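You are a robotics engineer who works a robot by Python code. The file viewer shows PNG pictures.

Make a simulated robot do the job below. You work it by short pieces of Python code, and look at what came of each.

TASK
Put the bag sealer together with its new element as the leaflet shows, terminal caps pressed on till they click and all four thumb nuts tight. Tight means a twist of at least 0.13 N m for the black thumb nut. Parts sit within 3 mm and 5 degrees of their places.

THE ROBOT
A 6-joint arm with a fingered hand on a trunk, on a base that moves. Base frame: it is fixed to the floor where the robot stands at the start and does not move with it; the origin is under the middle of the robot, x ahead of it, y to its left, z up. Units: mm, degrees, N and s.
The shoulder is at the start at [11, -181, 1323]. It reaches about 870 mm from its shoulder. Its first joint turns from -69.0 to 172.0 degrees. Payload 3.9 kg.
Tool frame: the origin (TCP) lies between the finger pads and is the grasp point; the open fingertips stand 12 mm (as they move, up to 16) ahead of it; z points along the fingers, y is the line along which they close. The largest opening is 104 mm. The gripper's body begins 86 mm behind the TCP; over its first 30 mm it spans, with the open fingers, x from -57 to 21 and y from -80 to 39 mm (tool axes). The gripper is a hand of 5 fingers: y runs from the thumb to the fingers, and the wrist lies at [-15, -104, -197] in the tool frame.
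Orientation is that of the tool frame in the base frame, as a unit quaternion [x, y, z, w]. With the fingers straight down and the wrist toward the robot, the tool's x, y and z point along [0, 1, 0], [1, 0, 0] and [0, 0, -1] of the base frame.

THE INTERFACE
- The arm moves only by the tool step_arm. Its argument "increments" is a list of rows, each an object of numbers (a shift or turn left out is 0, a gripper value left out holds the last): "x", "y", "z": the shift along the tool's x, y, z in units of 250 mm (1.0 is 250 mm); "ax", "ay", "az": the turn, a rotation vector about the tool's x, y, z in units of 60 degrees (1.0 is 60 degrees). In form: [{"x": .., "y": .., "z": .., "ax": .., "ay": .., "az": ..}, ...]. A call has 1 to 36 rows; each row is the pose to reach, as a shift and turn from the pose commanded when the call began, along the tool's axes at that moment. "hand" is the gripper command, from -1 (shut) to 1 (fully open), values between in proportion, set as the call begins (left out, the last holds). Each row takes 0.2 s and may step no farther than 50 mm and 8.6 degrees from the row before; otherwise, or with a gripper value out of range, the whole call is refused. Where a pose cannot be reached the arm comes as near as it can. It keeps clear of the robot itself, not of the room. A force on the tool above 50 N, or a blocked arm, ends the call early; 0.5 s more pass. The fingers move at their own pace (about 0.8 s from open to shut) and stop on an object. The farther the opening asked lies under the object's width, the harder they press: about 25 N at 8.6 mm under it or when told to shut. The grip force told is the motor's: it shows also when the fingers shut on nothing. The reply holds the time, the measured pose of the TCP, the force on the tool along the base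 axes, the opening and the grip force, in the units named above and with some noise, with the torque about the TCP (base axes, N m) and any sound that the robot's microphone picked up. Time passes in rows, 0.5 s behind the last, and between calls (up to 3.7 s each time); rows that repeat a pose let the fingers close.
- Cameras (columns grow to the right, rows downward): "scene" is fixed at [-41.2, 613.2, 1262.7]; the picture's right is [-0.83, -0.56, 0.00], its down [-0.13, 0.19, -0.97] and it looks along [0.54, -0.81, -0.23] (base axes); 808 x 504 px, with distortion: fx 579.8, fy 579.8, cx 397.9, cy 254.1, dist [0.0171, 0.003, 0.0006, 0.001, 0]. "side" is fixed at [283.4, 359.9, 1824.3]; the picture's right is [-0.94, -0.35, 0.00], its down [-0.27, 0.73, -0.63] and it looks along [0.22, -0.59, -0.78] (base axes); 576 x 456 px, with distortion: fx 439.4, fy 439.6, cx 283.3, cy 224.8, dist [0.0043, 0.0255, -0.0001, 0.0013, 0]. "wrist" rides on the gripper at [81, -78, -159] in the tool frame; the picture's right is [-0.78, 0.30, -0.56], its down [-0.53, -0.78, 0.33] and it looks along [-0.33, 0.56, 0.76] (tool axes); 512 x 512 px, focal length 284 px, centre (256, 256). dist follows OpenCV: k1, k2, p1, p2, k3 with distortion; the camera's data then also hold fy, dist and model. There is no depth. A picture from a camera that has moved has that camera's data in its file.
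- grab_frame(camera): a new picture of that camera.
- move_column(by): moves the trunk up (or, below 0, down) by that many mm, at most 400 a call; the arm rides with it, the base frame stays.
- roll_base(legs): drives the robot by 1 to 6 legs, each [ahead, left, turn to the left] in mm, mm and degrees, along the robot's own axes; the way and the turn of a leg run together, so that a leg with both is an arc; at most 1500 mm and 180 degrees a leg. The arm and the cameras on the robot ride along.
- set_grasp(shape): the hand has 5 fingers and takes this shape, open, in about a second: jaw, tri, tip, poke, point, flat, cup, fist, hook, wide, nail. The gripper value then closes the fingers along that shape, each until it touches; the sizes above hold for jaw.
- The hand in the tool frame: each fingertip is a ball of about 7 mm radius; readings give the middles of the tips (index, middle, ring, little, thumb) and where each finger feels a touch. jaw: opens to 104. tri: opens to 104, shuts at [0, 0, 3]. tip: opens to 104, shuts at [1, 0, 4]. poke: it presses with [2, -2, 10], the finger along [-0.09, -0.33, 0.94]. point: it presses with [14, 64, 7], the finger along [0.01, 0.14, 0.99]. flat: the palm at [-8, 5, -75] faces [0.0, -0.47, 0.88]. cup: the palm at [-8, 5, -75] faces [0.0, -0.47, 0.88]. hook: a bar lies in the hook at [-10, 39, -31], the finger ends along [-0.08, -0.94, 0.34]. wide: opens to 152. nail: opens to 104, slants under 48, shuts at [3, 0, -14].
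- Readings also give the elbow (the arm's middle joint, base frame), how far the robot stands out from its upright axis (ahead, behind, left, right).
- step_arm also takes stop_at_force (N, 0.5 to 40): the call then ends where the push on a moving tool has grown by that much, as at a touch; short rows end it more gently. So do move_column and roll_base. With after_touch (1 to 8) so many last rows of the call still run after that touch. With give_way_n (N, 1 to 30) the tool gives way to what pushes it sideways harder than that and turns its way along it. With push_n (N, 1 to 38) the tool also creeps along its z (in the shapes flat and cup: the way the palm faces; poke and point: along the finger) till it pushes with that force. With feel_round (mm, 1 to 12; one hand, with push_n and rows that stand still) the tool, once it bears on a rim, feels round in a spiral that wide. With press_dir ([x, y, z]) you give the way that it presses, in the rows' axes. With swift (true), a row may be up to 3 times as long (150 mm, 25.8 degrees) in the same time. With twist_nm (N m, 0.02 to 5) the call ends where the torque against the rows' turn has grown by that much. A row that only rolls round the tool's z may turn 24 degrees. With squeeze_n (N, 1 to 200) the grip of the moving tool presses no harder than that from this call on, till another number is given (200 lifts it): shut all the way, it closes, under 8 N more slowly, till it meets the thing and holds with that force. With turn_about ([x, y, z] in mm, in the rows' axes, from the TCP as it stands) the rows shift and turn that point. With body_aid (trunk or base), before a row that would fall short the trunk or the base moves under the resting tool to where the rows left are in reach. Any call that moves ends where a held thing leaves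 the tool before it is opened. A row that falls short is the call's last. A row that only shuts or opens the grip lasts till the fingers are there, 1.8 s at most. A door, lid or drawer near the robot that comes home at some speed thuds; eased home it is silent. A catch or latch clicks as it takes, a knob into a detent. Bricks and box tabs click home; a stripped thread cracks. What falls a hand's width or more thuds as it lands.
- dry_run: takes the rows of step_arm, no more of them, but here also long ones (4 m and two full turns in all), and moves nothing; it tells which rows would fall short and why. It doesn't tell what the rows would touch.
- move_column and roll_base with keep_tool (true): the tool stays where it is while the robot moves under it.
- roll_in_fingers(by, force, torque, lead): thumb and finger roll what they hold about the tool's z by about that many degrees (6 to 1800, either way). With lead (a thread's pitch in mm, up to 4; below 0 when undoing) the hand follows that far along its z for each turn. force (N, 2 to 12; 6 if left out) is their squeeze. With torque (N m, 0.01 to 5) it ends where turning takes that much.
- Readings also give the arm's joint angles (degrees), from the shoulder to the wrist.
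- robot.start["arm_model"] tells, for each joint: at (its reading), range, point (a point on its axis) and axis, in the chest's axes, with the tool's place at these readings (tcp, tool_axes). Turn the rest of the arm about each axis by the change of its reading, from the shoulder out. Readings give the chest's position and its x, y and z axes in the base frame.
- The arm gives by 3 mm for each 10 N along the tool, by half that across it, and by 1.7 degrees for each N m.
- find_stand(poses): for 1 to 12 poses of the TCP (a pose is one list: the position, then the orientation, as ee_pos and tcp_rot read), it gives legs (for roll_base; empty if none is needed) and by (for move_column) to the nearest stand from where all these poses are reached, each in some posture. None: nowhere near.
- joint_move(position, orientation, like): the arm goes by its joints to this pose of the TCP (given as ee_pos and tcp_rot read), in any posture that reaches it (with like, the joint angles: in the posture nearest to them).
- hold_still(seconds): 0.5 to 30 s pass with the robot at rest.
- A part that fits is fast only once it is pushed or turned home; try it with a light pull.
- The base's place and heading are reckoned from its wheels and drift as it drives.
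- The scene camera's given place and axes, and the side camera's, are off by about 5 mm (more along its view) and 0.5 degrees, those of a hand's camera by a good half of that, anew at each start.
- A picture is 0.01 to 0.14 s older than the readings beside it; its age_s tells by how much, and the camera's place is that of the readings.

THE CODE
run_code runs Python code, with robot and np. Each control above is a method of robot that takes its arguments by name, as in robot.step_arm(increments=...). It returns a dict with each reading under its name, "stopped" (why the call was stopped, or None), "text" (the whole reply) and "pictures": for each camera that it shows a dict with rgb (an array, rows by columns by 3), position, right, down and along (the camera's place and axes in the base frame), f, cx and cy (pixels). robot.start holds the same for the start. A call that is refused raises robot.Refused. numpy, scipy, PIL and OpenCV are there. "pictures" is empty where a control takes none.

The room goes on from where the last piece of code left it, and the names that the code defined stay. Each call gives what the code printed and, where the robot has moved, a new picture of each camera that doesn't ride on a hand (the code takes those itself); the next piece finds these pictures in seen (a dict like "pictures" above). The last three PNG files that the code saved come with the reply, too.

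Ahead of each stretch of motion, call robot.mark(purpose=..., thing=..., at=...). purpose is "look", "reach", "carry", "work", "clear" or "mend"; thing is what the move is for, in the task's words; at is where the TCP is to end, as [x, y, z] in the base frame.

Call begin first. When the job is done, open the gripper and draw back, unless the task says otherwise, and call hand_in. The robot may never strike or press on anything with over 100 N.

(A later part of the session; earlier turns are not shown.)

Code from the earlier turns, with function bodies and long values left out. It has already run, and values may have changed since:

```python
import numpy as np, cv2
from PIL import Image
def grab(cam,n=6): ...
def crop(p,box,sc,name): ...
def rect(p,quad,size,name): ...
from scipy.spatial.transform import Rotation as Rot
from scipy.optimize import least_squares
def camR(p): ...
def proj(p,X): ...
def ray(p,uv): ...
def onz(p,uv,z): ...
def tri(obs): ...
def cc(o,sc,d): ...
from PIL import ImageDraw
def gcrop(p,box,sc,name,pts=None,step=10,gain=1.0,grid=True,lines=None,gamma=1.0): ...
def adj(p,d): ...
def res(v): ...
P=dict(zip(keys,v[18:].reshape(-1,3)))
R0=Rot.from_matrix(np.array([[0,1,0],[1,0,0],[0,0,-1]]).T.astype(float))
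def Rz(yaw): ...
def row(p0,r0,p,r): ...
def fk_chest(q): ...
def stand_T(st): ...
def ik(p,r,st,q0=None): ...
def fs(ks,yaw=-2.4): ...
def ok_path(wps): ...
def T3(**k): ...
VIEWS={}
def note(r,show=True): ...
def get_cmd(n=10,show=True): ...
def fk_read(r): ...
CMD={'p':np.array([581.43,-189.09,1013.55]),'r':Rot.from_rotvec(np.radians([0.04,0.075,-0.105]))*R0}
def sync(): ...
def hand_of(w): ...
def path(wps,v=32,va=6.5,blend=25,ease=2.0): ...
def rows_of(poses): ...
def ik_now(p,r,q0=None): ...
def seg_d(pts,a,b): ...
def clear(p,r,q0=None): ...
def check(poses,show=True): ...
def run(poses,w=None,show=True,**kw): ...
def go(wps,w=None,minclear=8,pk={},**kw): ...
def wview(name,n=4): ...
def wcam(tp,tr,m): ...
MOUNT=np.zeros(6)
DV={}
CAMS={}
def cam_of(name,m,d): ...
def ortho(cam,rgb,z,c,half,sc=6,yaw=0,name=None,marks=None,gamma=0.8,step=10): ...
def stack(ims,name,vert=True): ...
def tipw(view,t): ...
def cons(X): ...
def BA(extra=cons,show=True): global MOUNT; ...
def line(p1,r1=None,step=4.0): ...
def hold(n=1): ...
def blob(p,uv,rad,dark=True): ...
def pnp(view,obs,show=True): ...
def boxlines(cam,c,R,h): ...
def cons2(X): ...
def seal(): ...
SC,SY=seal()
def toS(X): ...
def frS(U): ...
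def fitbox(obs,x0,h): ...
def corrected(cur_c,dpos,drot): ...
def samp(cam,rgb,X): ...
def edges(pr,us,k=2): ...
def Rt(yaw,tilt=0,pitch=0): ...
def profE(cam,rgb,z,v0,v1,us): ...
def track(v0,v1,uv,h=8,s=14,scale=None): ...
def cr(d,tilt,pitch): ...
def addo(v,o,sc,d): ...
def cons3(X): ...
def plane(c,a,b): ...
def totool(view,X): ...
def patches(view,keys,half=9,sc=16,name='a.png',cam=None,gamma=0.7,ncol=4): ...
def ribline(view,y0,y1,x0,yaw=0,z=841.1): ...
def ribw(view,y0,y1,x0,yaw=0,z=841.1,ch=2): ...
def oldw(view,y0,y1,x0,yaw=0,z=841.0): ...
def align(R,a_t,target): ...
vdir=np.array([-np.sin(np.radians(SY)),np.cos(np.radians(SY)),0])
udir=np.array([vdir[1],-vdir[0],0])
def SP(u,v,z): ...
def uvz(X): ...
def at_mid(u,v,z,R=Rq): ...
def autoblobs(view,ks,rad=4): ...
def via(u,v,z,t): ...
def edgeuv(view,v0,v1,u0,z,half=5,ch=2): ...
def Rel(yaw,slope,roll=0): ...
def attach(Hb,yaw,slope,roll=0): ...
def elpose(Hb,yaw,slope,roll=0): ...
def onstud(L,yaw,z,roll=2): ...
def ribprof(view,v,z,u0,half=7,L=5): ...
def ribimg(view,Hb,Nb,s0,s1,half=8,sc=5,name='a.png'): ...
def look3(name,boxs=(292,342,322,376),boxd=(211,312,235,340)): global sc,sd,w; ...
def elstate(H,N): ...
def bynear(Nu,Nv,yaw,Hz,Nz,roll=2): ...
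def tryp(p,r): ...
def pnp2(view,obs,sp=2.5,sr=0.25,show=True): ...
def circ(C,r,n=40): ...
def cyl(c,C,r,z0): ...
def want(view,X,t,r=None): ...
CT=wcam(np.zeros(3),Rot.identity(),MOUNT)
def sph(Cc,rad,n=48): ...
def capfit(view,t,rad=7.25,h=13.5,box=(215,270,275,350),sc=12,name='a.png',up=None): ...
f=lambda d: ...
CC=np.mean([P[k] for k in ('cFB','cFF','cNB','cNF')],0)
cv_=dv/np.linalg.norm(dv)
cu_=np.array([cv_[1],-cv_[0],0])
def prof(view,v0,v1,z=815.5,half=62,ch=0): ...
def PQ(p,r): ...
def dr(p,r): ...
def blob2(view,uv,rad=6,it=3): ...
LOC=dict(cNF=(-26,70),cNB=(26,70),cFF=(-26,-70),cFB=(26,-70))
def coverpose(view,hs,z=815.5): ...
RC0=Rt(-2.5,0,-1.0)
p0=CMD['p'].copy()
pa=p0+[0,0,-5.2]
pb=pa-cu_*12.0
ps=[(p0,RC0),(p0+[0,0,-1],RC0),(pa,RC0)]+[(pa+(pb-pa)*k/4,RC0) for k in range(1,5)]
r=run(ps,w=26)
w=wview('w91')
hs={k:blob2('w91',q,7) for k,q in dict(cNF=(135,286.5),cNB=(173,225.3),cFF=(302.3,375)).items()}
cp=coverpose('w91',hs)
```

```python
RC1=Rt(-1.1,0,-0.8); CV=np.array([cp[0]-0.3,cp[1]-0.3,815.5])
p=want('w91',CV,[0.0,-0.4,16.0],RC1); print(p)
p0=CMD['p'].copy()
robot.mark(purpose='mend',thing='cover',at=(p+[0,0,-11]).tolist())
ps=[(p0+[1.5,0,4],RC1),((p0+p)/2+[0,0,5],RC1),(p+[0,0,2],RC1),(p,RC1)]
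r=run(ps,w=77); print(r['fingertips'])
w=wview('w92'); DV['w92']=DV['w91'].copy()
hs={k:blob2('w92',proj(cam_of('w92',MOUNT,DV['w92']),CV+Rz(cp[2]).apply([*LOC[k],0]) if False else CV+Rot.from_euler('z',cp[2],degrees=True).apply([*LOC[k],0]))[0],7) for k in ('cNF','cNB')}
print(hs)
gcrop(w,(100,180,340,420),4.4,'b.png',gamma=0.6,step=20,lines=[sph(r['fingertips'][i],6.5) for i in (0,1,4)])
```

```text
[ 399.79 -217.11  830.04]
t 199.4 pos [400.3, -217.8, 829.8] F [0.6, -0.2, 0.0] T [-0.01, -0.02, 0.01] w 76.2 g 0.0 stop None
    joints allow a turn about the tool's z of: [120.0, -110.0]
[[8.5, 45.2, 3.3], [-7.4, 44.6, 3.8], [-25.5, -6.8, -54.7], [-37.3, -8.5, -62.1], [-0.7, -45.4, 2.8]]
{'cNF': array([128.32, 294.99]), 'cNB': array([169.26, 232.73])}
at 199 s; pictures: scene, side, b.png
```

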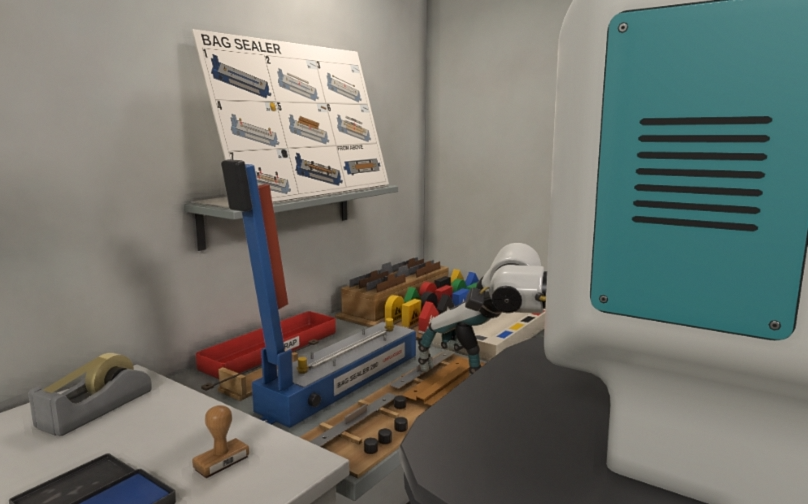

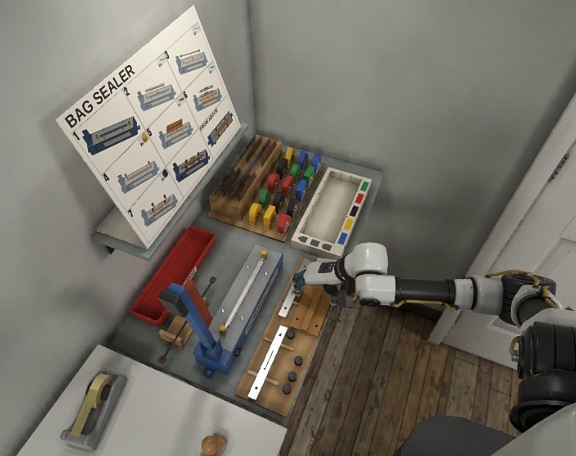

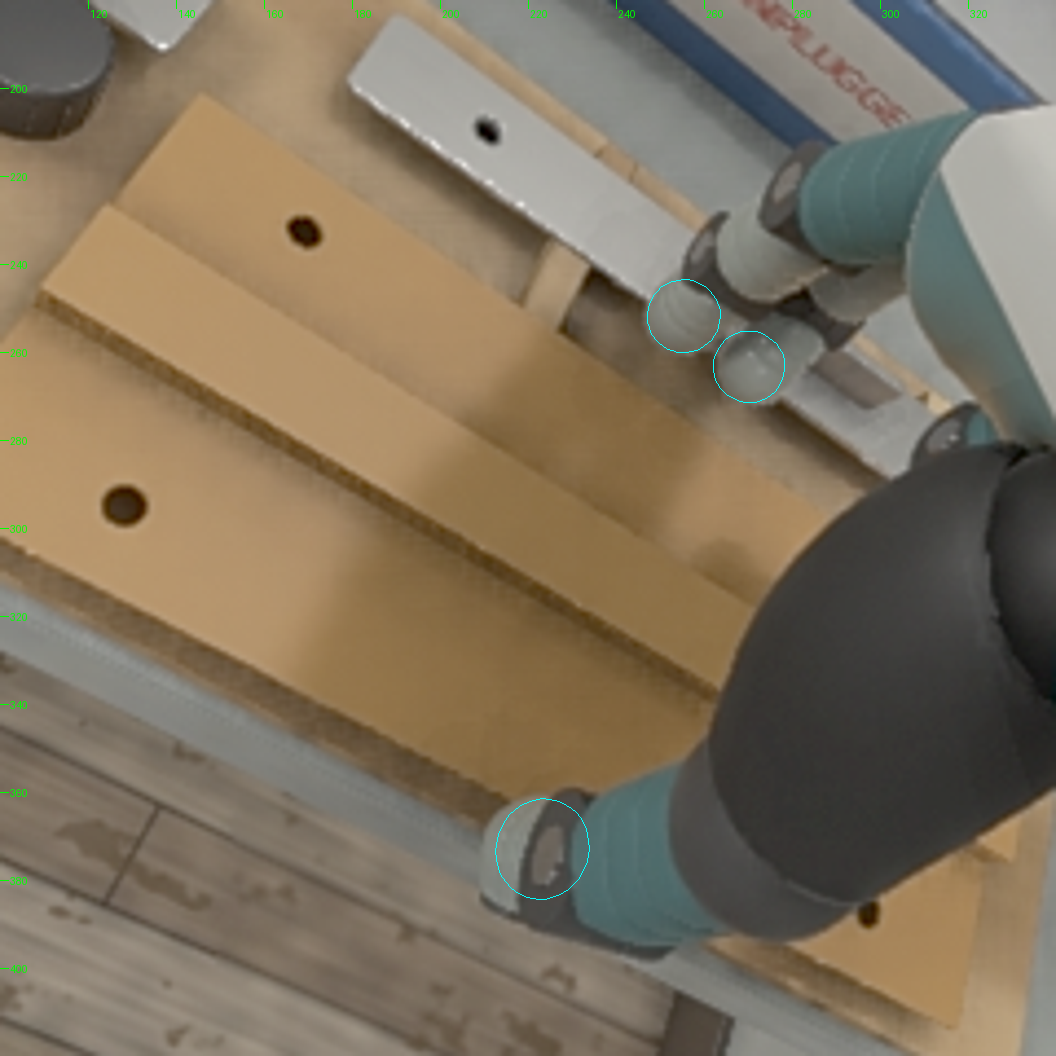

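```python
for k in LOC: P[k]=CV+Rot.from_euler('z',cp[2],degrees=True).apply([*LOC[k],0])
ob=dict(hs); ob['b1N']=blob2('w92',(210.8,209.6),5); ob['b2F']=blob2('w92',proj(cam_of('w92',MOUNT,DV['w92']),P['b2F'])[0],7)
c=pnp2('w92',ob,sp=1.5,sr=0.2)
print('cover centre in tool',totool('w92',CV))
prof('w92',35,50)
for i in (0,1,4):
    X=tipw('w92',r['fingertips'][i])-CC; print(i,round(X@cu_,1),round(X@cv_,1),round(X[2],1))
```

```text
w92 [-0.04  0.26  0.8  -0.02 -0.04 -0.01] {'cNF': [0.0, 0.1], 'cNB': [-0.8, -0.5], 'b1N': [0.4, 0.0], 'b2F': [0.0, 0.1]}
cover centre in tool [ 0.6  -0.97 15.33]
w92 cam u,z -90 180 [(-61.6, -1.0), (-59.5, -0.46), (-58.1, 0.48), (-57.1, 1.29), (-56.2, -0.35), (-52.1, 0.62), (-51.2, -0.78), (-49.7, 0.5), (-48.8, -1.79), (-47.3, -0.57), (-45.9, -0.37), (-44.7, 8.12), (-43.5, -0.4), (-22.1, -0.3), (-21.5, -0.3), (-19.5, -0.81), (-18.7, -0.8), (-15.5, -2.76), (-14.4, 0.32), (-12.6, 7.69), (-11.3, -0.54), (3.8, -2.2), (5.3, 0.32), (7.5, 0.4), (10.5, 0.26), (29.5, -1.8), (39.7, -1.43), (44.4, -0.51), (47.1, 7.65), (48.6, -2.09)]
0 39.6 10.5 12.7
1 39.4 -5.4 12.2
4 -50.8 -1.1 11.9
at 199 s; pictures: none, as the robot has not moved
```

```python
p=CMD['p']-cu_*1.1+cv_*0.3
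ps=[(p+[0,0,-k],RC1) for k in (2,5,8,10,11,11.8,12.6,13.4,14.2,15)]
r=run(ps,stop_at_force=2.5); print(r['fingertips'])
w=wview('w93'); DV['w93']=DV['w92'].copy(); c0=cam_of('w93',MOUNT,DV['w93'])
ob={k:blob2('w93',proj(c0,P[k])[0],7 if k!='b1N' else 5) for k in ('cNF','cNB','b1N','b2F')}
c=pnp2('w93',ob,sp=1.5,sr=0.2); print('cover centre in tool',totool('w93',CV))
for i in (0,1,4):
    X=tipw('w93',r['fingertips'][i])-CC; print(i,round(X@cu_,1),round(X@cv_,1),round(X[2],1))
gcrop(w,(100,180,340,420),4.4,'b.png',gamma=0.6,step=20)
```

```text
t 202.3 pos [399.2, -216.6, 816.9] F [-0.2, 0.9, 1.4] T [0.0, -0.03, 0.02] w 76.3 g 0.1 stop stopped in row 10: the force on the tool changed by as much as was asked; the commanded pose now lies on the row's line, as far along as the tool got
    touch: [-, [-13.3, 46.7, 11.9], -, -, -]
    joints allow a turn about the tool's z of: [120.0, -110.0]
    stopped in row 10: the force on the tool changed by as much as was asked; the commanded pose now lies on the row's line, as far along as the tool got
cmd [ 398.76 -216.68  816.29] rot err [-0.07 -0.8  -1.13] rms 0.49269858649150483
[[8.5, 45.2, 3.3], [-9.1, 44.5, 3.8], [-25.5, -6.8, -54.7], [-37.3, -8.5, -62.1], [-0.7, -45.4, 2.8]]
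w93 [ 0.21  0.96  0.81  0.14  0.02 -0.02] {'cNF': [0.2, 0.2], 'cNB': [-0.5, -0.7], 'b1N': [-0.0, 1.4], 'b2F': [0.1, -0.3]}
cover centre in tool [-0.52  0.03  1.61]
0 38.7 11.5 -1.1
1 38.5 -6.1 -1.6
4 -51.6 0.0 -1.8
at 202 s; pictures: scene, side, b.png
```

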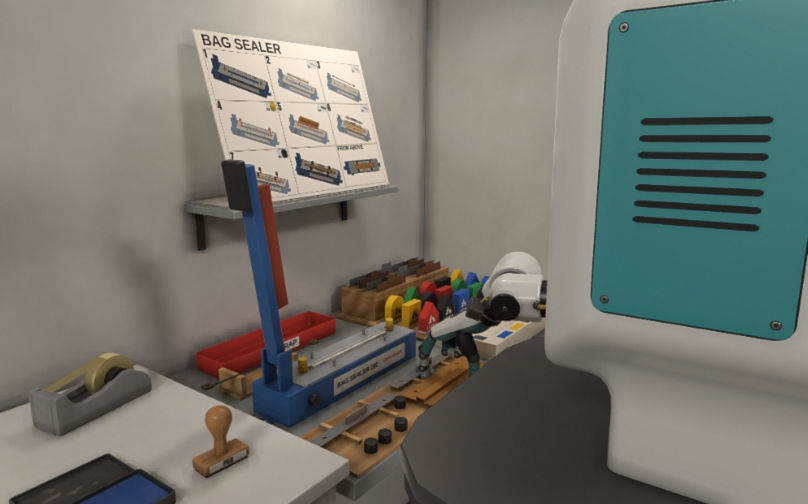

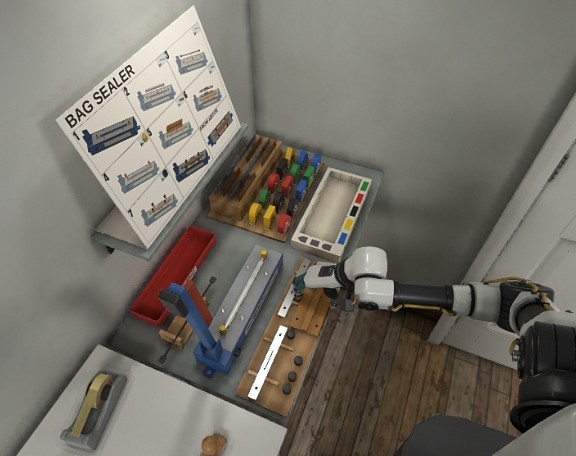

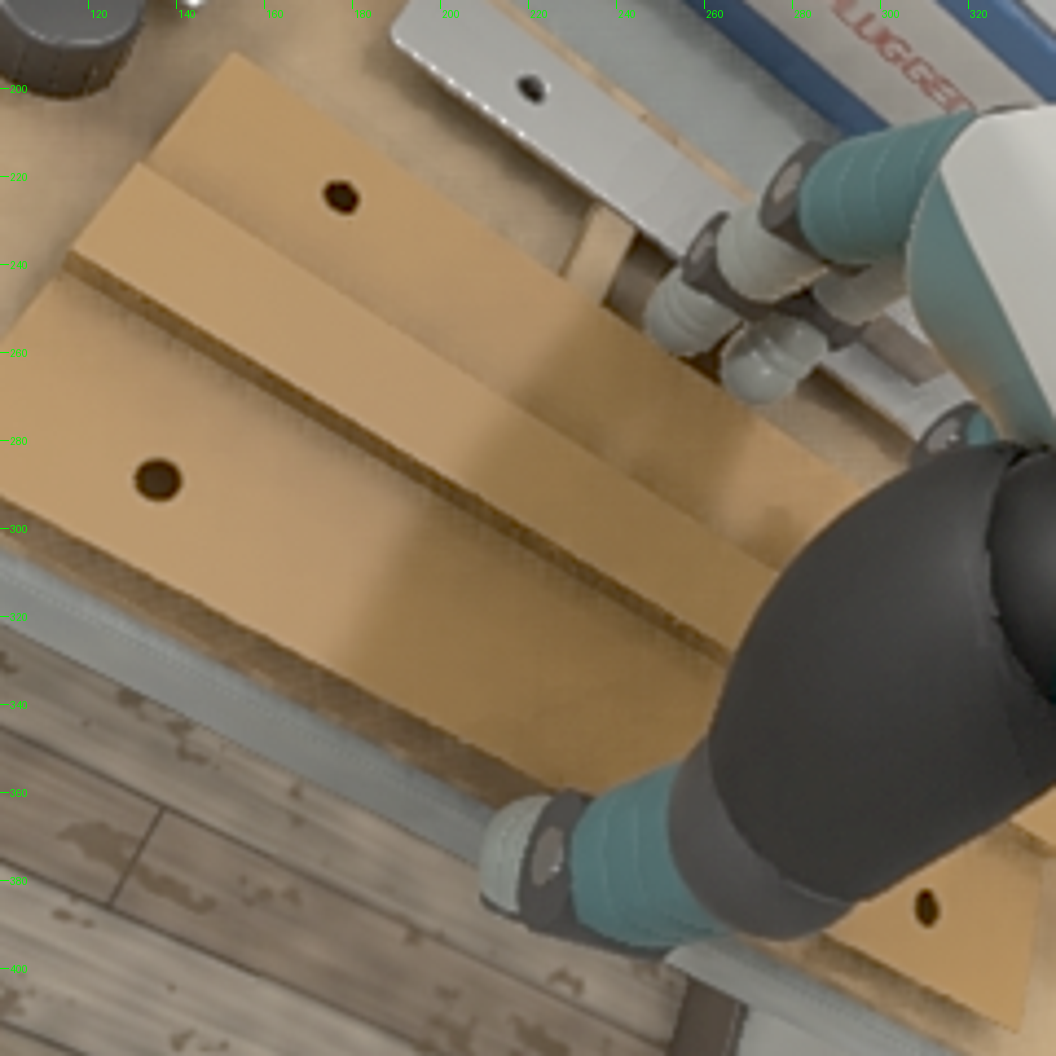

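```python
p0=CMD['p']+[0,0,0.6]
r=run([(p0,RC1)]*4,w=0,squeeze_n=6); print(r['fingertips'])
assert r['gripper_force']>4 and not r['stopped']
robot.mark(purpose='carry',thing='cover',at=SP(0,0,880).tolist())
r=run([(p0+[0,0,k],RC1) for k in (2,6,12,20)]); print(r['fingertips'])
w=wview('w94')
gcrop(w,(50,150,350,430),3.6,'b.png',gamma=0.6,step=20)
sc=grab('scene',8); gcrop(sc,(392,330,502,410),9,'c.png',gamma=0.8)
```

```text
t 204.3 pos [399.1, -216.9, 816.9] F [0.9, 0.1, 1.2] T [-0.04, -0.05, 0.0] w 68.3 g 6.5 stop None
    mean force: [0.52, -0.02, 1.35]
    touch: [[8.3, 36.8, 4.9], [-9.8, 39.6, 7.2], -, -, [0.8, -37.1, 3.5]]
    joints allow a turn about the tool's z of: [120.0, -110.0]
[[8.2, 42.1, 4.1], [-8.4, 42.9, 4.2], [-24.2, -6.0, -65.1], [-36.8, -6.1, -69.7], [-0.3, -42.2, 2.8]]
t 205.5 pos [399.9, -216.8, 837.1] F [0.2, -0.6, -0.4] T [0.01, 0.03, 0.0] w 62.7 g 6.3 stop None
    touch: [[11.7, 39.7, 10.8], [-6.6, 40.8, 10.9], -, -, [0.3, -33.3, 4.1]]
    joints allow a turn about the tool's z of: [120.0, -110.0]
[[7.8, 40.1, 4.0], [-9.6, 40.9, 3.3], [-24.5, -5.3, -64.7], [-36.6, -4.6, -71.2], [0.2, -37.7, 3.2]]
at 206 s; pictures: scene, side, b.png, c.png
```

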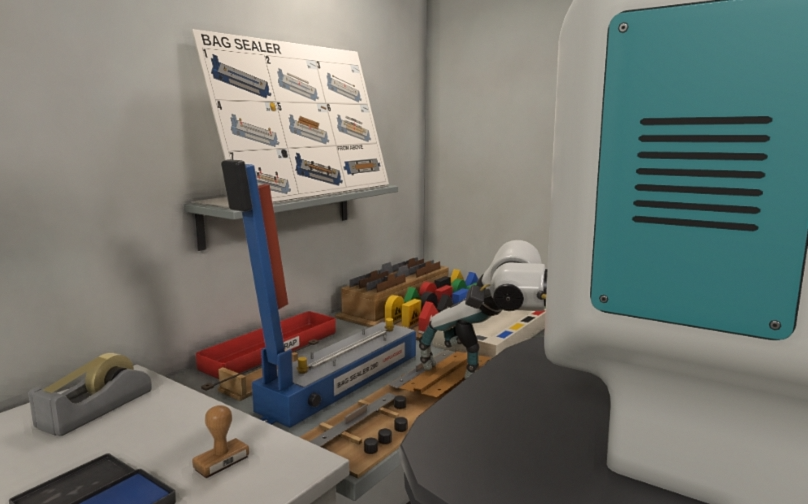

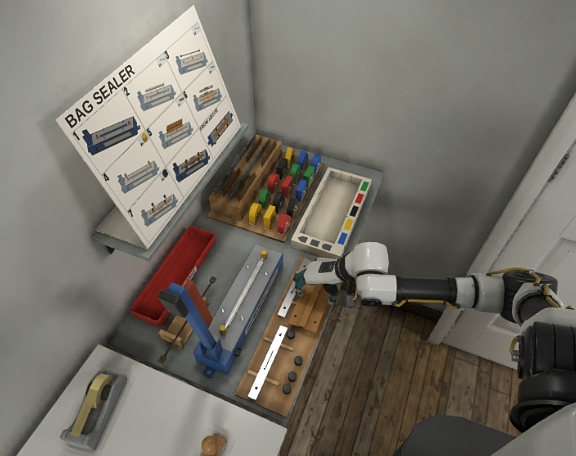

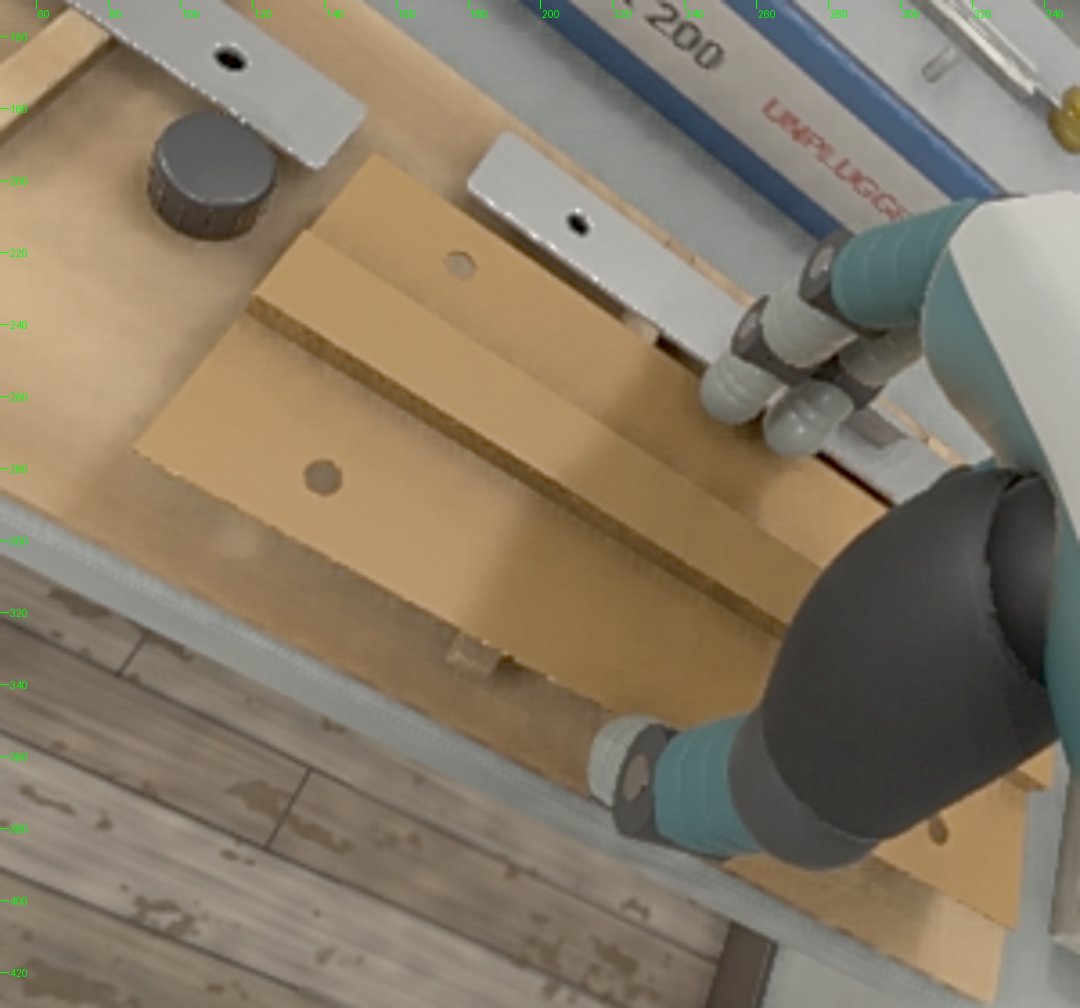

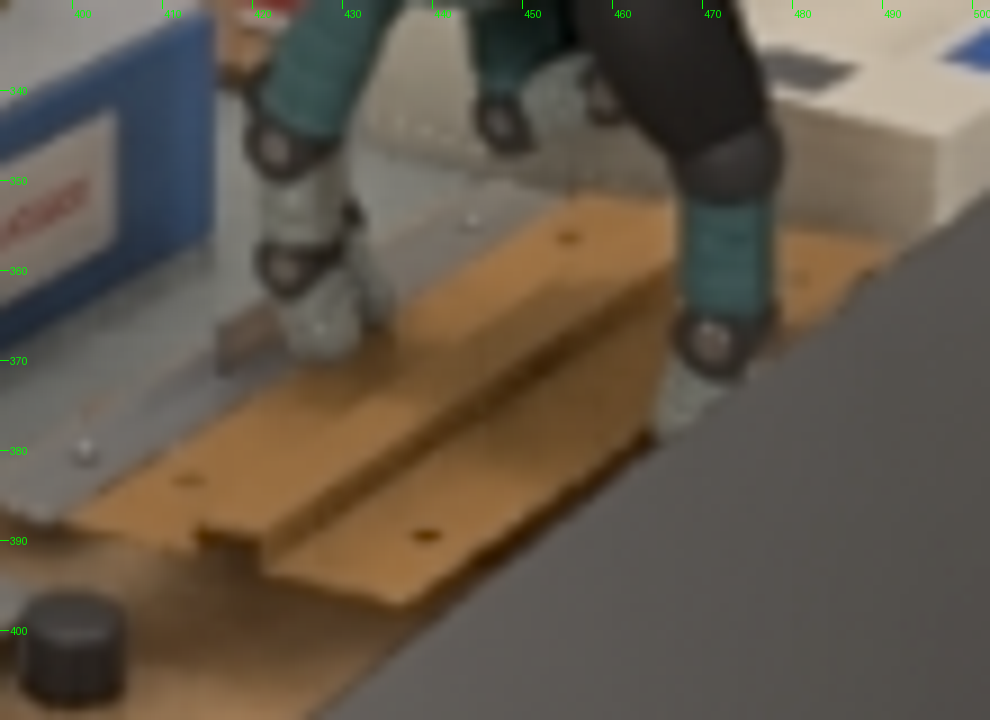

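```python
RC2=Rt(-1.1,0,-5.8)
pv=CMD['p']+CMD['r'].apply([0,3,7]); p=pv-RC2.apply([0,3,7])+[4,0,5]
r=run([((CMD['p']+p)/2,Rt(-1.1,0,-3.3)),(p,RC2)]); print(r['fingertips'])
w=wview('w95')
a=VIEWS['w94']['rgb'];b=w['rgb']
stack([gcrop(a,(80,180,340,420),2.2,'t.jpg',gamma=0.6,step=20),gcrop(b,(80,180,340,420),2.2,'t.jpg',gamma=0.6,step=20)],'b.png',vert=False)
```

```text
t 206.4 pos [403.2, -216.1, 842.2] F [0.3, -0.4, -0.3] T [0.0, 0.0, 0.0] w 62.7 g 6.1 stop None
    touch: [[11.6, 39.9, 11.1], [-6.3, 41.0, 10.9], -, -, [-0.2, -33.1, 4.0]]
    joints allow a turn about the tool's z of: [120.0, -110.0]
[[7.8, 40.1, 4.0], [-9.6, 40.9, 3.3], [-24.5, -5.3, -64.7], [-36.6, -4.6, -71.2], [0.1, -39.4, 2.5]]
at 206 s; pictures: scene, side, b.png
```

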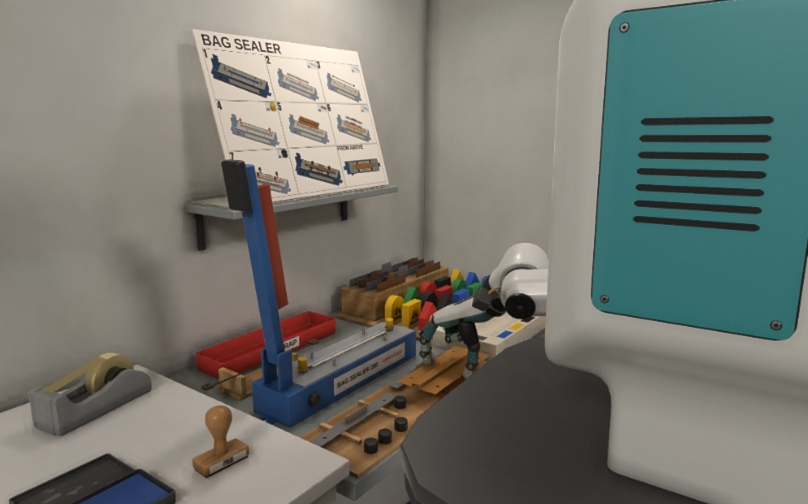

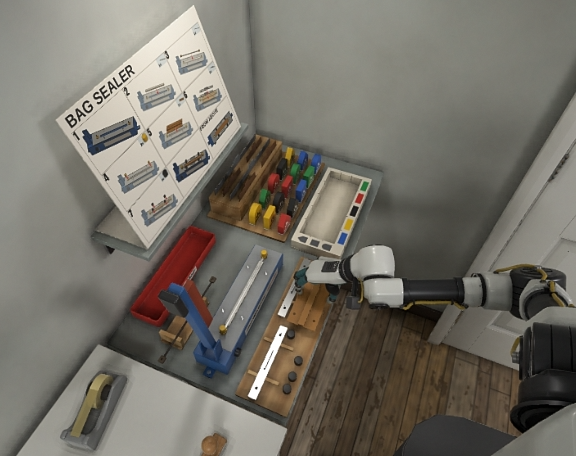

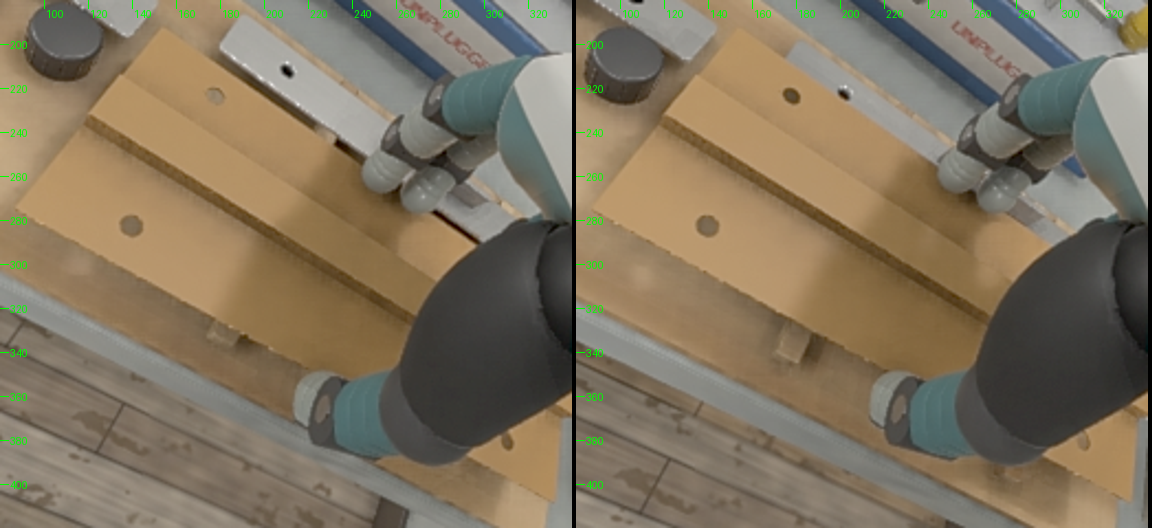

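```python
MOD=dict(hNF=(-26,70,0),hNB=(26,70,0),hFF=(-26,-70,0),kNF=(-37,95,0),kNB=(37,95,0),kFF=(-37,-95,0),rNF=(-8,95,6.7),rNB=(8,95,6.7),rFF=(-8,-95,6.7))
# cover axes in the tool frame: u -> +y, v -> +x, up -> -z
B0=Rot.from_matrix(np.array([[0,1,0],[1,0,0],[0,0,-1.]]).T)
def mod_t(x,k): return x[:3]+(Rot.from_rotvec(np.radians(x[3:]))*B0).apply(k)
x0=np.array([0,3.5,7,5.3,0,0.])
def mpatch(view,x,mod,half=12,sc=12,name='a.png',ncol=4,gamma=0.6):
    ims=[]
    for k,m in mod.items():
        uv=proj(CT,mod_t(x,m))[0]; a,b=int(round(uv[0]))-half,int(round(uv[1]))-half
        im=gcrop(VIEWS[view],(a,b,a+2*half,b+2*half),sc,'tmp.jpg',pts=[uv],step=5,gamma=gamma); ImageDraw.Draw(im).text((5,2*half*sc-14),k,fill=(255,255,0)); ims.append(im)
    W=2*half*sc+4; o=Image.new('RGB',(W*min(ncol,len(ims)),W*((len(ims)-1)//ncol+1)))
    for i,im in enumerate(ims): o.paste(im,(W*(i%ncol),W*(i//ncol)))
    o.save(name)
mpatch('w95',x0,MOD)
```

```text
at 206 s; pictures: a.png
```

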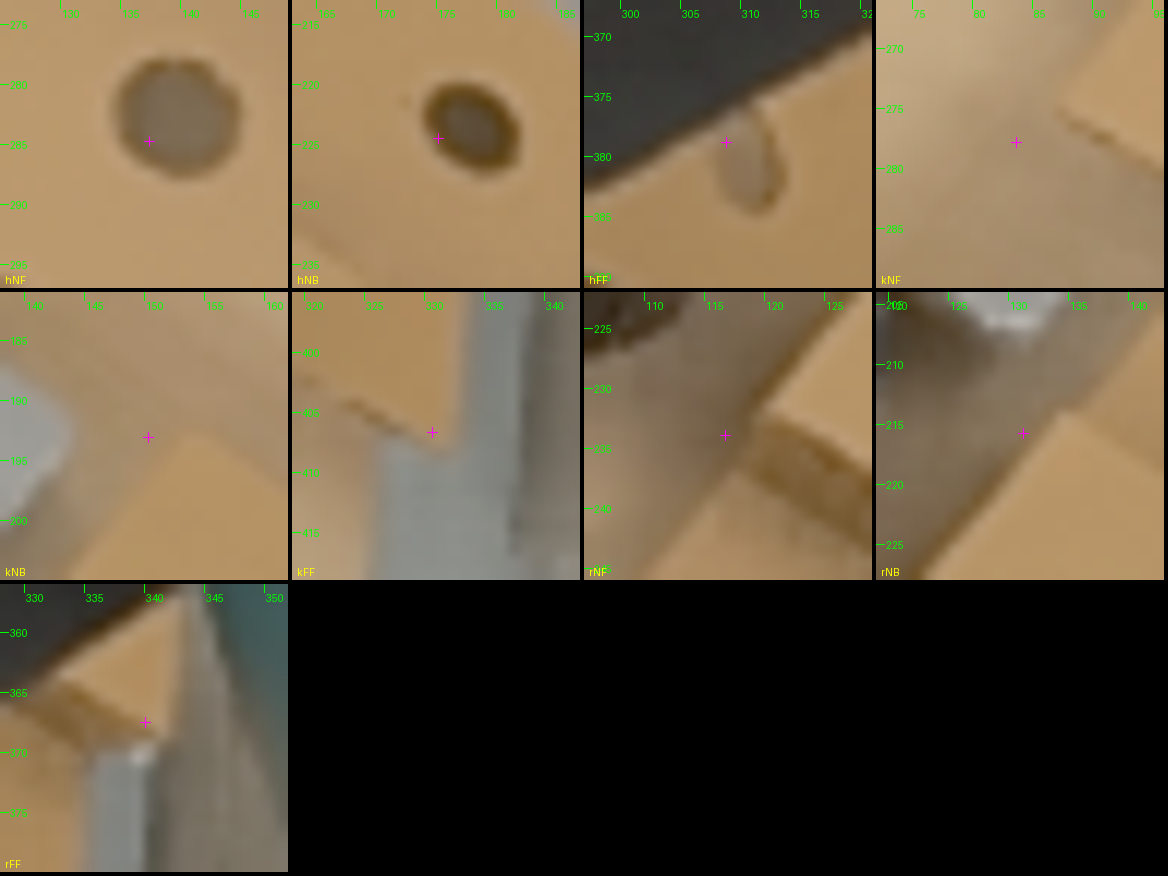

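```python
cob=dict(hNF=(139.8,282.8),hNB=(177.9,223.6),hFF=(310.8,380.2),kNF=(86.8,275.2),kNB=(153.6,191.8),kFF=(332.1,408.4),rNF=(119.6,232.0),rNB=(134.7,213.6),rFF=(342.0,369.0))
def fitmod(ob,mod,x0,extra=None):
    def f(x):
        e=[(proj(CT,mod_t(x,mod[k]))[0]-ob[k])/(0.3 if k[0]=='h' else 0.6) for k in ob]
        return np.r_[np.concatenate(e),extra(x) if extra else []]
    s=least_squares(f,x0,loss='soft_l1'); print(s.x.round(2),s.fun.round(1)); 
    print('sd',np.sqrt(np.diag(np.linalg.inv(s.jac.T@s.jac))).round(2)); return s.x
xa=fitmod(cob,MOD,x0)
print(mod_t(xa,(-37,0,-0.4)),mod_t(xa,(37,9,-0.4)),mod_t(xa,(37,-9,-0.4)))
xc=fitmod(cob,MOD,x0,lambda x: np.r_[(mod_t(x,(-37,0,-0.4))[1:]-[-33.2,4.05])/0.5,(mod_t(x,(37,0,-0.4))[1:]-[40.4,11.0])/0.5])
def objpose(x,Cb,Rb):
    """TCP pose that puts the held part's frame at Cb,Rb"""
    Rr=Rb*(Rot.from_rotvec(np.radians(x[3:]))*B0).inv(); return np.array(Cb)-Rr.apply(x[:3]),Rr
RS=Rot.from_euler('z',SY,degrees=True)
pc,Rc=objpose(xc,SP(0,0,873.5),RS); print(pc,(Rc*R0.inv()).as_euler('ZXY',degrees=True))
```

```text
[-0.79  3.67  5.47  5.65  0.07  0.74] [ 0.2  0.3  0.2 -0.2 -0.4 -0.3 -0.8 -0.3  0.   0.2  0.6  0.2  0.6 -0.5 -0.4  0.5  0.1  0.2]
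sd [0.11 0.23 0.37 0.55 0.36 0.15]
[ -0.32 -33.19   2.22] [ 7.74 40.56  9.5 ] [-10.26  40.33   9.52]
[-0.84  3.85  5.94  5.5  -0.16  0.86] [-0.1  0.   0.2  0.4 -1.2 -0.6 -0.5 -0.4  0.2  0.8  0.3  0.1  0.6 -0.1 -0.3  0.9 -0.1  0.2  0.4 -2.5  0.5 -2.2]
sd [0.11 0.21 0.39 0.53 0.34 0.15]
[ 564.02 -150.08  879.05] [-1.65  0.12 -5.5 ]
at 206 s; pictures: none, as the robot has not moved
```

```python
robot.mark(purpose='carry',thing='cover',at=pc.tolist())
p0=CMD['p'].copy()
ps=path([(np.array([425,-205,880.]),Rc),(np.array([500,-152,892.]),Rc),(pc+[-6,0,10],Rc),(pc,Rc)],v=22,blend=18,ease=3)
worst,tx=check(ps); assert 'every row' in tx
r=run(ps); print(r['fingertips'])
w=wview('w96'); DV['w96']=np.r_[np.array(r['ee_pos'])-CMD['p'],0,0,0]
Image.fromarray(w['rgb']).resize((1024,1024),Image.BICUBIC).save('b.png')
P['capA']=SP(-0.1,118,879.5); P['capB']=SP(-0.1,-118,879.5)
org=patches('w96',['capA','b2F','b2N','sNF','sNB','b1N','n1','spNF'],half=16,sc=9,gamma=0.6)
mpatch('w96',xc,MOD,name='c.png')
```

```text
13 rows {'lever': ('cam', 98), 'shelf': ('kn', 155)} q [ 21.  20.   0.  90.  19. -67.   2.] elbow [146. -89. 989.] every row is in reach
t 210.2 pos [564.1, -149.6, 880.1] F [0.9, 0.9, -0.1] T [0.02, 0.02, 0.01] w 62.6 g 6.3 stop None
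    touch: [[10.6, 40.3, 10.9], [-5.9, 41.4, 10.9], -, -, [0.1, -32.5, 2.7]]
    joints allow a turn about the tool's z of: [140.0, -90.0]
[[7.8, 40.1, 4.0], [-9.6, 40.9, 3.3], [-24.5, -5.3, -64.7], [-36.6, -4.6, -71.2], [0.4, -37.8, 3.4]]
at 210 s; pictures: scene, side, b.png, a.png, c.png
```

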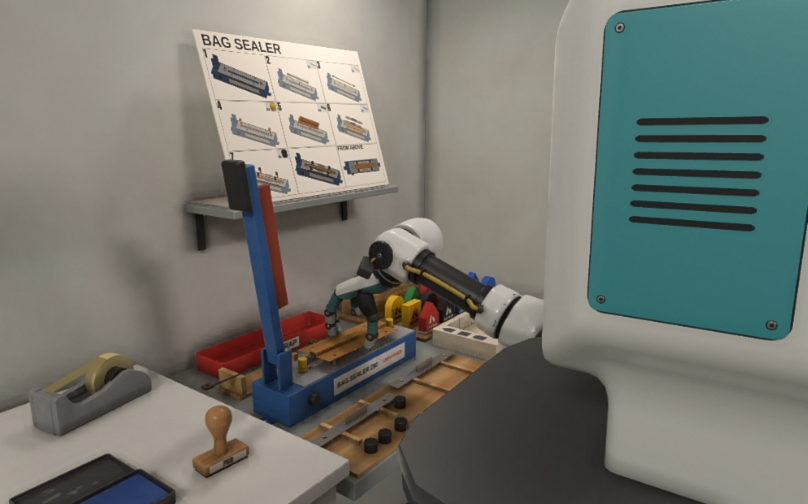

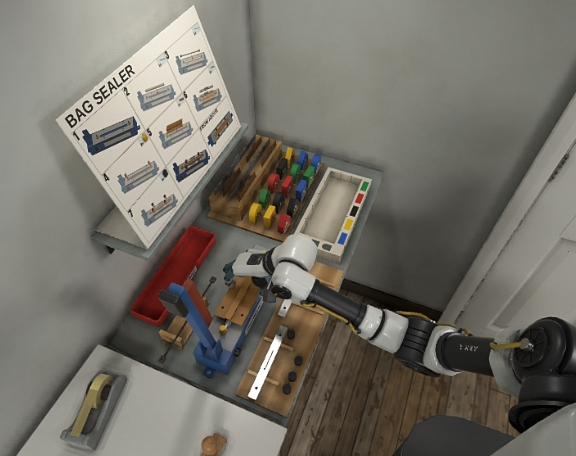

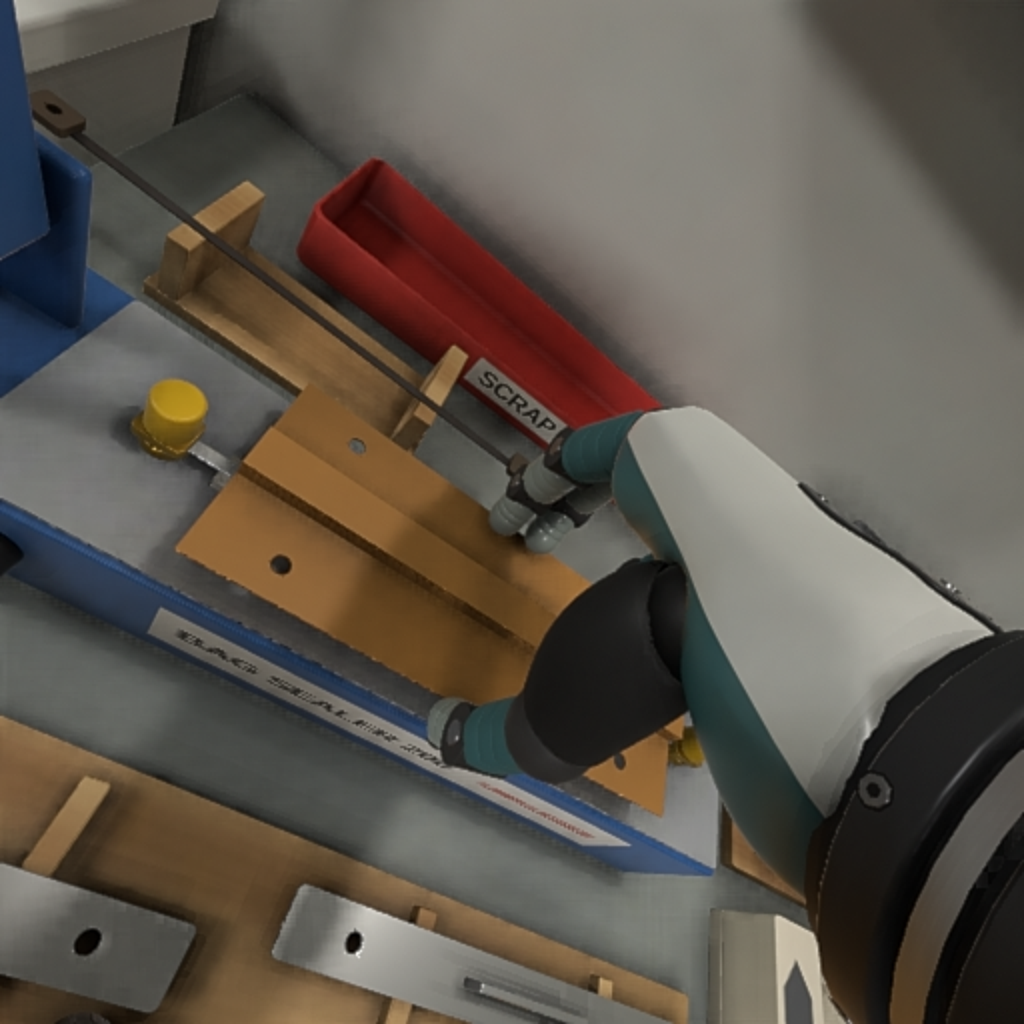

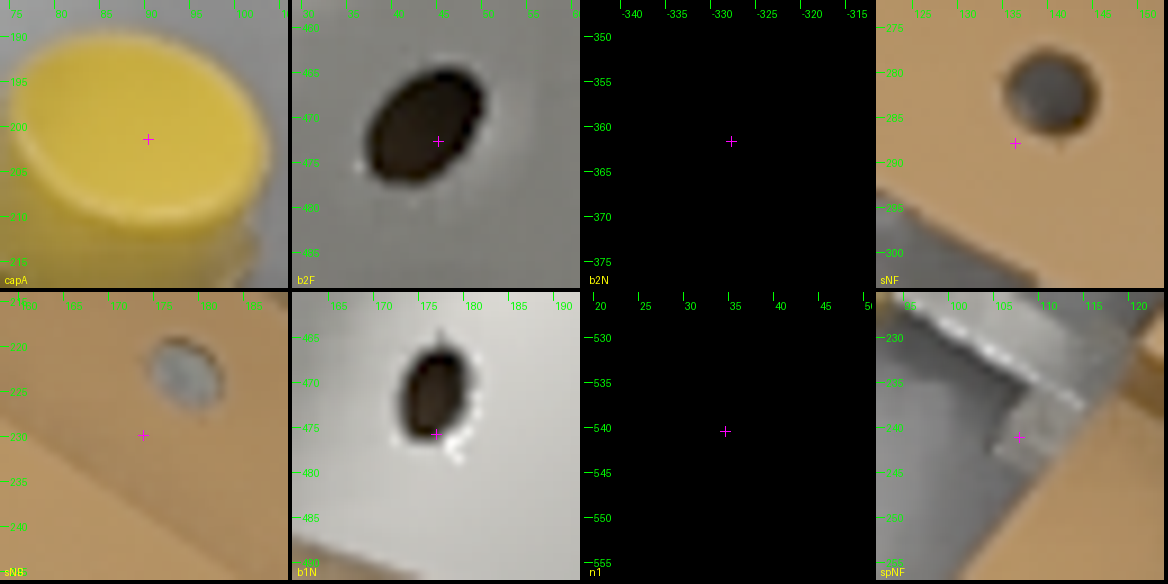

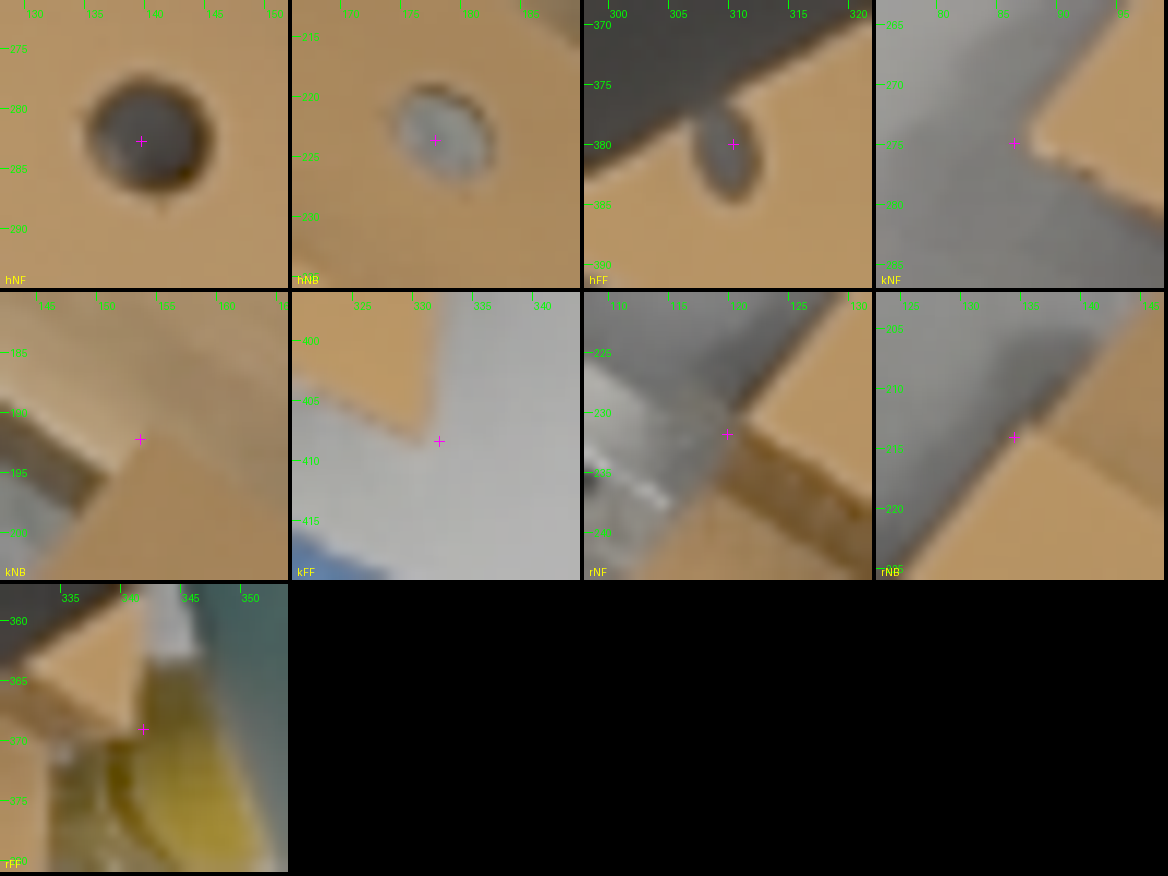

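```python
print({k:uvz(P[k]).round(1).tolist() for k in ['plFB','plFF','bodyNF','bodyNB','cheek','rNF1','rNF2','rNB1','rNB2','rFF1','rFF2','rFB1','rFB2','oN','oF']})
org=patches('w96',['plFF','cheek','rNF1','rNF2','rNB1','rNB2','rFB1','rFB2'],half=16,sc=9,gamma=0.6)
```

```text
{'plFB': [44.0, -146.2, 844.6], 'plFF': [-36.4, -146.0, 846.3], 'bodyNF': [-40.3, 186.1, 852.2], 'bodyNB': [41.0, 188.6, 852.8], 'cheek': [-20.1, 160.2, 914.7], 'rNF1': [87.5, 173.3, 840.6], 'rNF2': [87.8, 163.6, 840.6], 'rNB1': [147.2, 173.4, 840.6], 'rNB2': [147.1, 164.0, 840.6], 'rFF1': [87.9, 53.2, 840.5], 'rFF2': [87.9, 43.8, 840.6], 'rFB1': [147.4, 53.5, 840.7], 'rFB2': [147.2, 44.0, 840.6], 'oN': [100.9, 227.2, 844.6], 'oF': [100.5, -9.1, 844.7]}
at 210 s; pictures: a.png
```

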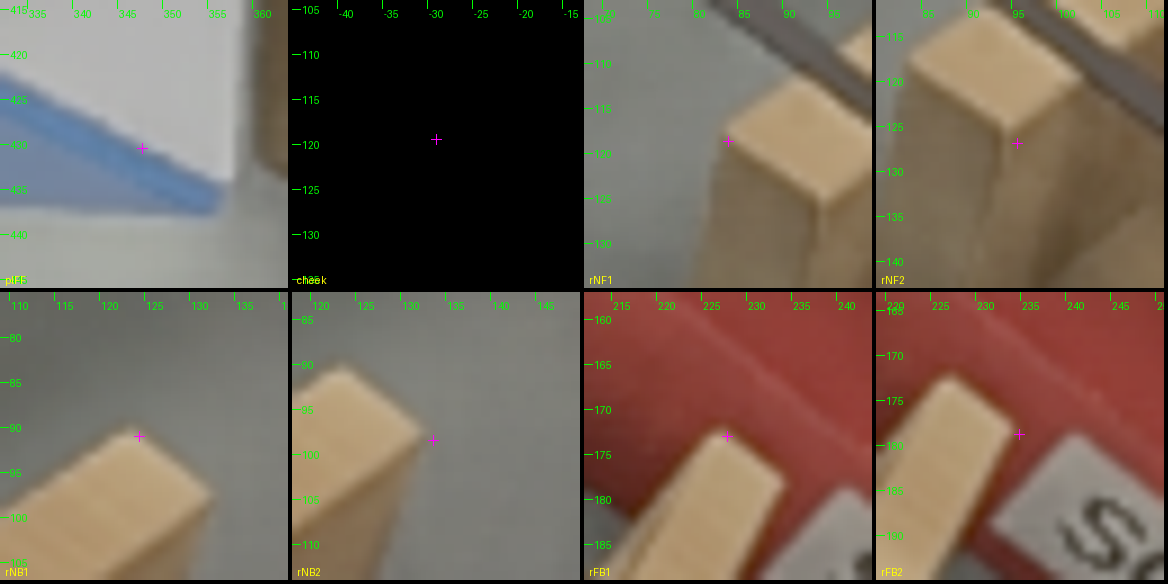

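```python
P['pFF']=SP(-40,-148,856.2)
ims=[]
for v in ('w62','w63','w64','w65'):
    patches(v,['pFF'],half=12,sc=12,name='t.jpg'); ims.append(Image.open('t.jpg').copy())
stack(ims,'a.png',vert=False)
```

```text
at 210 s; pictures: a.png
```

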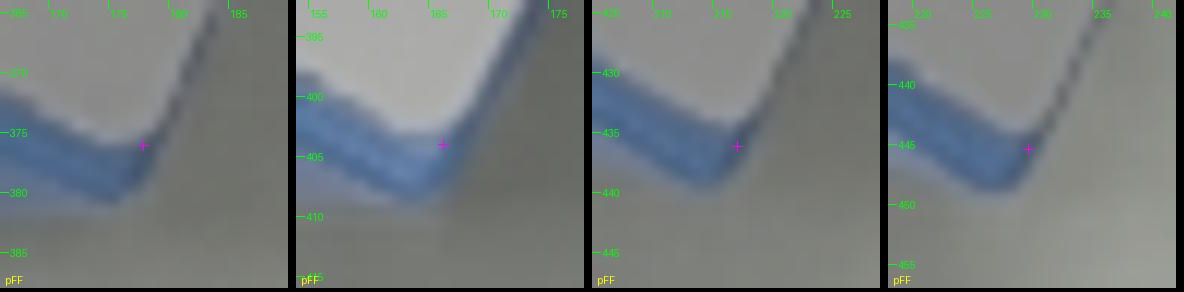

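```python
P['pFF']=(onz(CAMS['w62'],(177.1,377.1),856.2)+onz(CAMS['w63'],(165.7,404.6),856.2))/2; print(uvz(P['pFF']))
c=pnp2('w96',dict(pFF=(358.0,435.2),capA=(89.3,200.4),b2F=(43.8,471.0),rNF1=(83.3,117.6),rNF2=(94.7,125.7),rNB1=(123.7,90.0),rNB2=(132.8,97.4),rFB1=(227.0,172.0),rFB2=(234.4,178.0)),sp=1.5,sr=0.2)
cob=dict(hNF=(140.4,282.2),hNB=(178.7,223.1),hFF=(309.9,380.7),kNF=(87.3,275.3),kNB=(154.8,191.0),kFF=(331.0,409.0),rNF=(121.0,231.0),rNB=(135.6,213.1),rFF=(341.0,369.6))
xc=fitmod(cob,MOD,xc,lambda x: np.r_[(mod_t(x,(-37,0,-0.4))[1:]-[-32.9,2.8])/0.7,(mod_t(x,(37,0,-0.4))[1:]-[40.6,10.2])/0.7])
for k,m in dict(NF=(-26,70,0),NB=(26,70,0),FF=(-26,-70,0),FB=(26,-70,0)).items(): print(k,(uvz(tipw('w96',mod_t(xc,m)))-[m[0],m[1],0]).round(2))
print(np.array(r['ee_pos'])-CMD['p'])
```

```text
[ -40.54 -147.78  856.2 ]
w96 [-0.51 -0.53  1.    0.03  0.01 -0.05] {'pFF': [-0.2, 0.6], 'capA': [-0.1, -0.4], 'b2F': [0.4, 0.0], 'rNF1': [-0.3, -0.1], 'rNF2': [0.1, 0.1], 'rNB1': [-0.1, 0.0], 'rNB2': [0.0, 0.1], 'rFB1': [0.3, 0.1], 'rFB2': [-0.1, -0.1]}
[-0.98  3.73  5.77  5.45  0.56  0.99] [ 0.2  0.4  0.4  0.2 -0.5 -0.6 -0.3 -2.  -0.2  0.5  0.3 -0.  -0.1 -0.  -0.1  0.2  0.1  0.3 -0.3 -0.2 -0.1 -0.7]
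sd [0.11 0.19 0.3  0.46 0.3  0.14]
NF [ -0.44  -0.63 875.57]
NB [ -0.44  -0.77 875.61]
FF [ -0.81  -0.62 873.72]
FB [ -0.81  -0.76 873.75]
[0.08 0.48 1.05]
at 210 s; pictures: none, as the robot has not moved
```

```python
Cc=tipw('w96',xc[:3])
p1,R1=corrected(Cc,0.6*udir+0.7*vdir+[0,0,-3],-0.76*udir+np.array([0,0,0.12]))
ps=[(p1,R1)]+[(p1+[0,0,-k],R1) for k in (2,3.5,5,6.3,7.5)]
r=run(ps,stop_at_force=3); print(r['fingertips'])
w=wview('w97'); DV['w97']=DV['w96'].copy()
mpatch('w97',xc,{k:MOD[k] for k in ('hNF','hNB','hFF','kNF')},name='c.png')
sc=grab('scene',10); gcrop(sc,(295,310,405,375),10,'b.png',gamma=0.8)
```

```text
t 211.8 pos [565.0, -150.1, 869.0] F [0.2, 0.6, -0.5] T [0.0, 0.01, -0.02] w 62.6 g 5.7 stop None
    touch: [[10.1, 39.5, 10.7], [-6.0, 41.0, 10.9], -, -, [-0.3, -32.5, 3.4]]
    joints allow a turn about the tool's z of: [130.0, -90.0]
cmd [ 564.42 -149.7   868.74] rot err [-0.65 -5.48 -1.46] rms 0.5128361965045939
[[7.8, 40.1, 4.0], [-9.6, 40.9, 3.3], [-24.5, -5.3, -64.7], [-36.6, -4.6, -71.2], [0.4, -37.8, 3.4]]
at 212 s; pictures: scene, side, c.png, b.png
```

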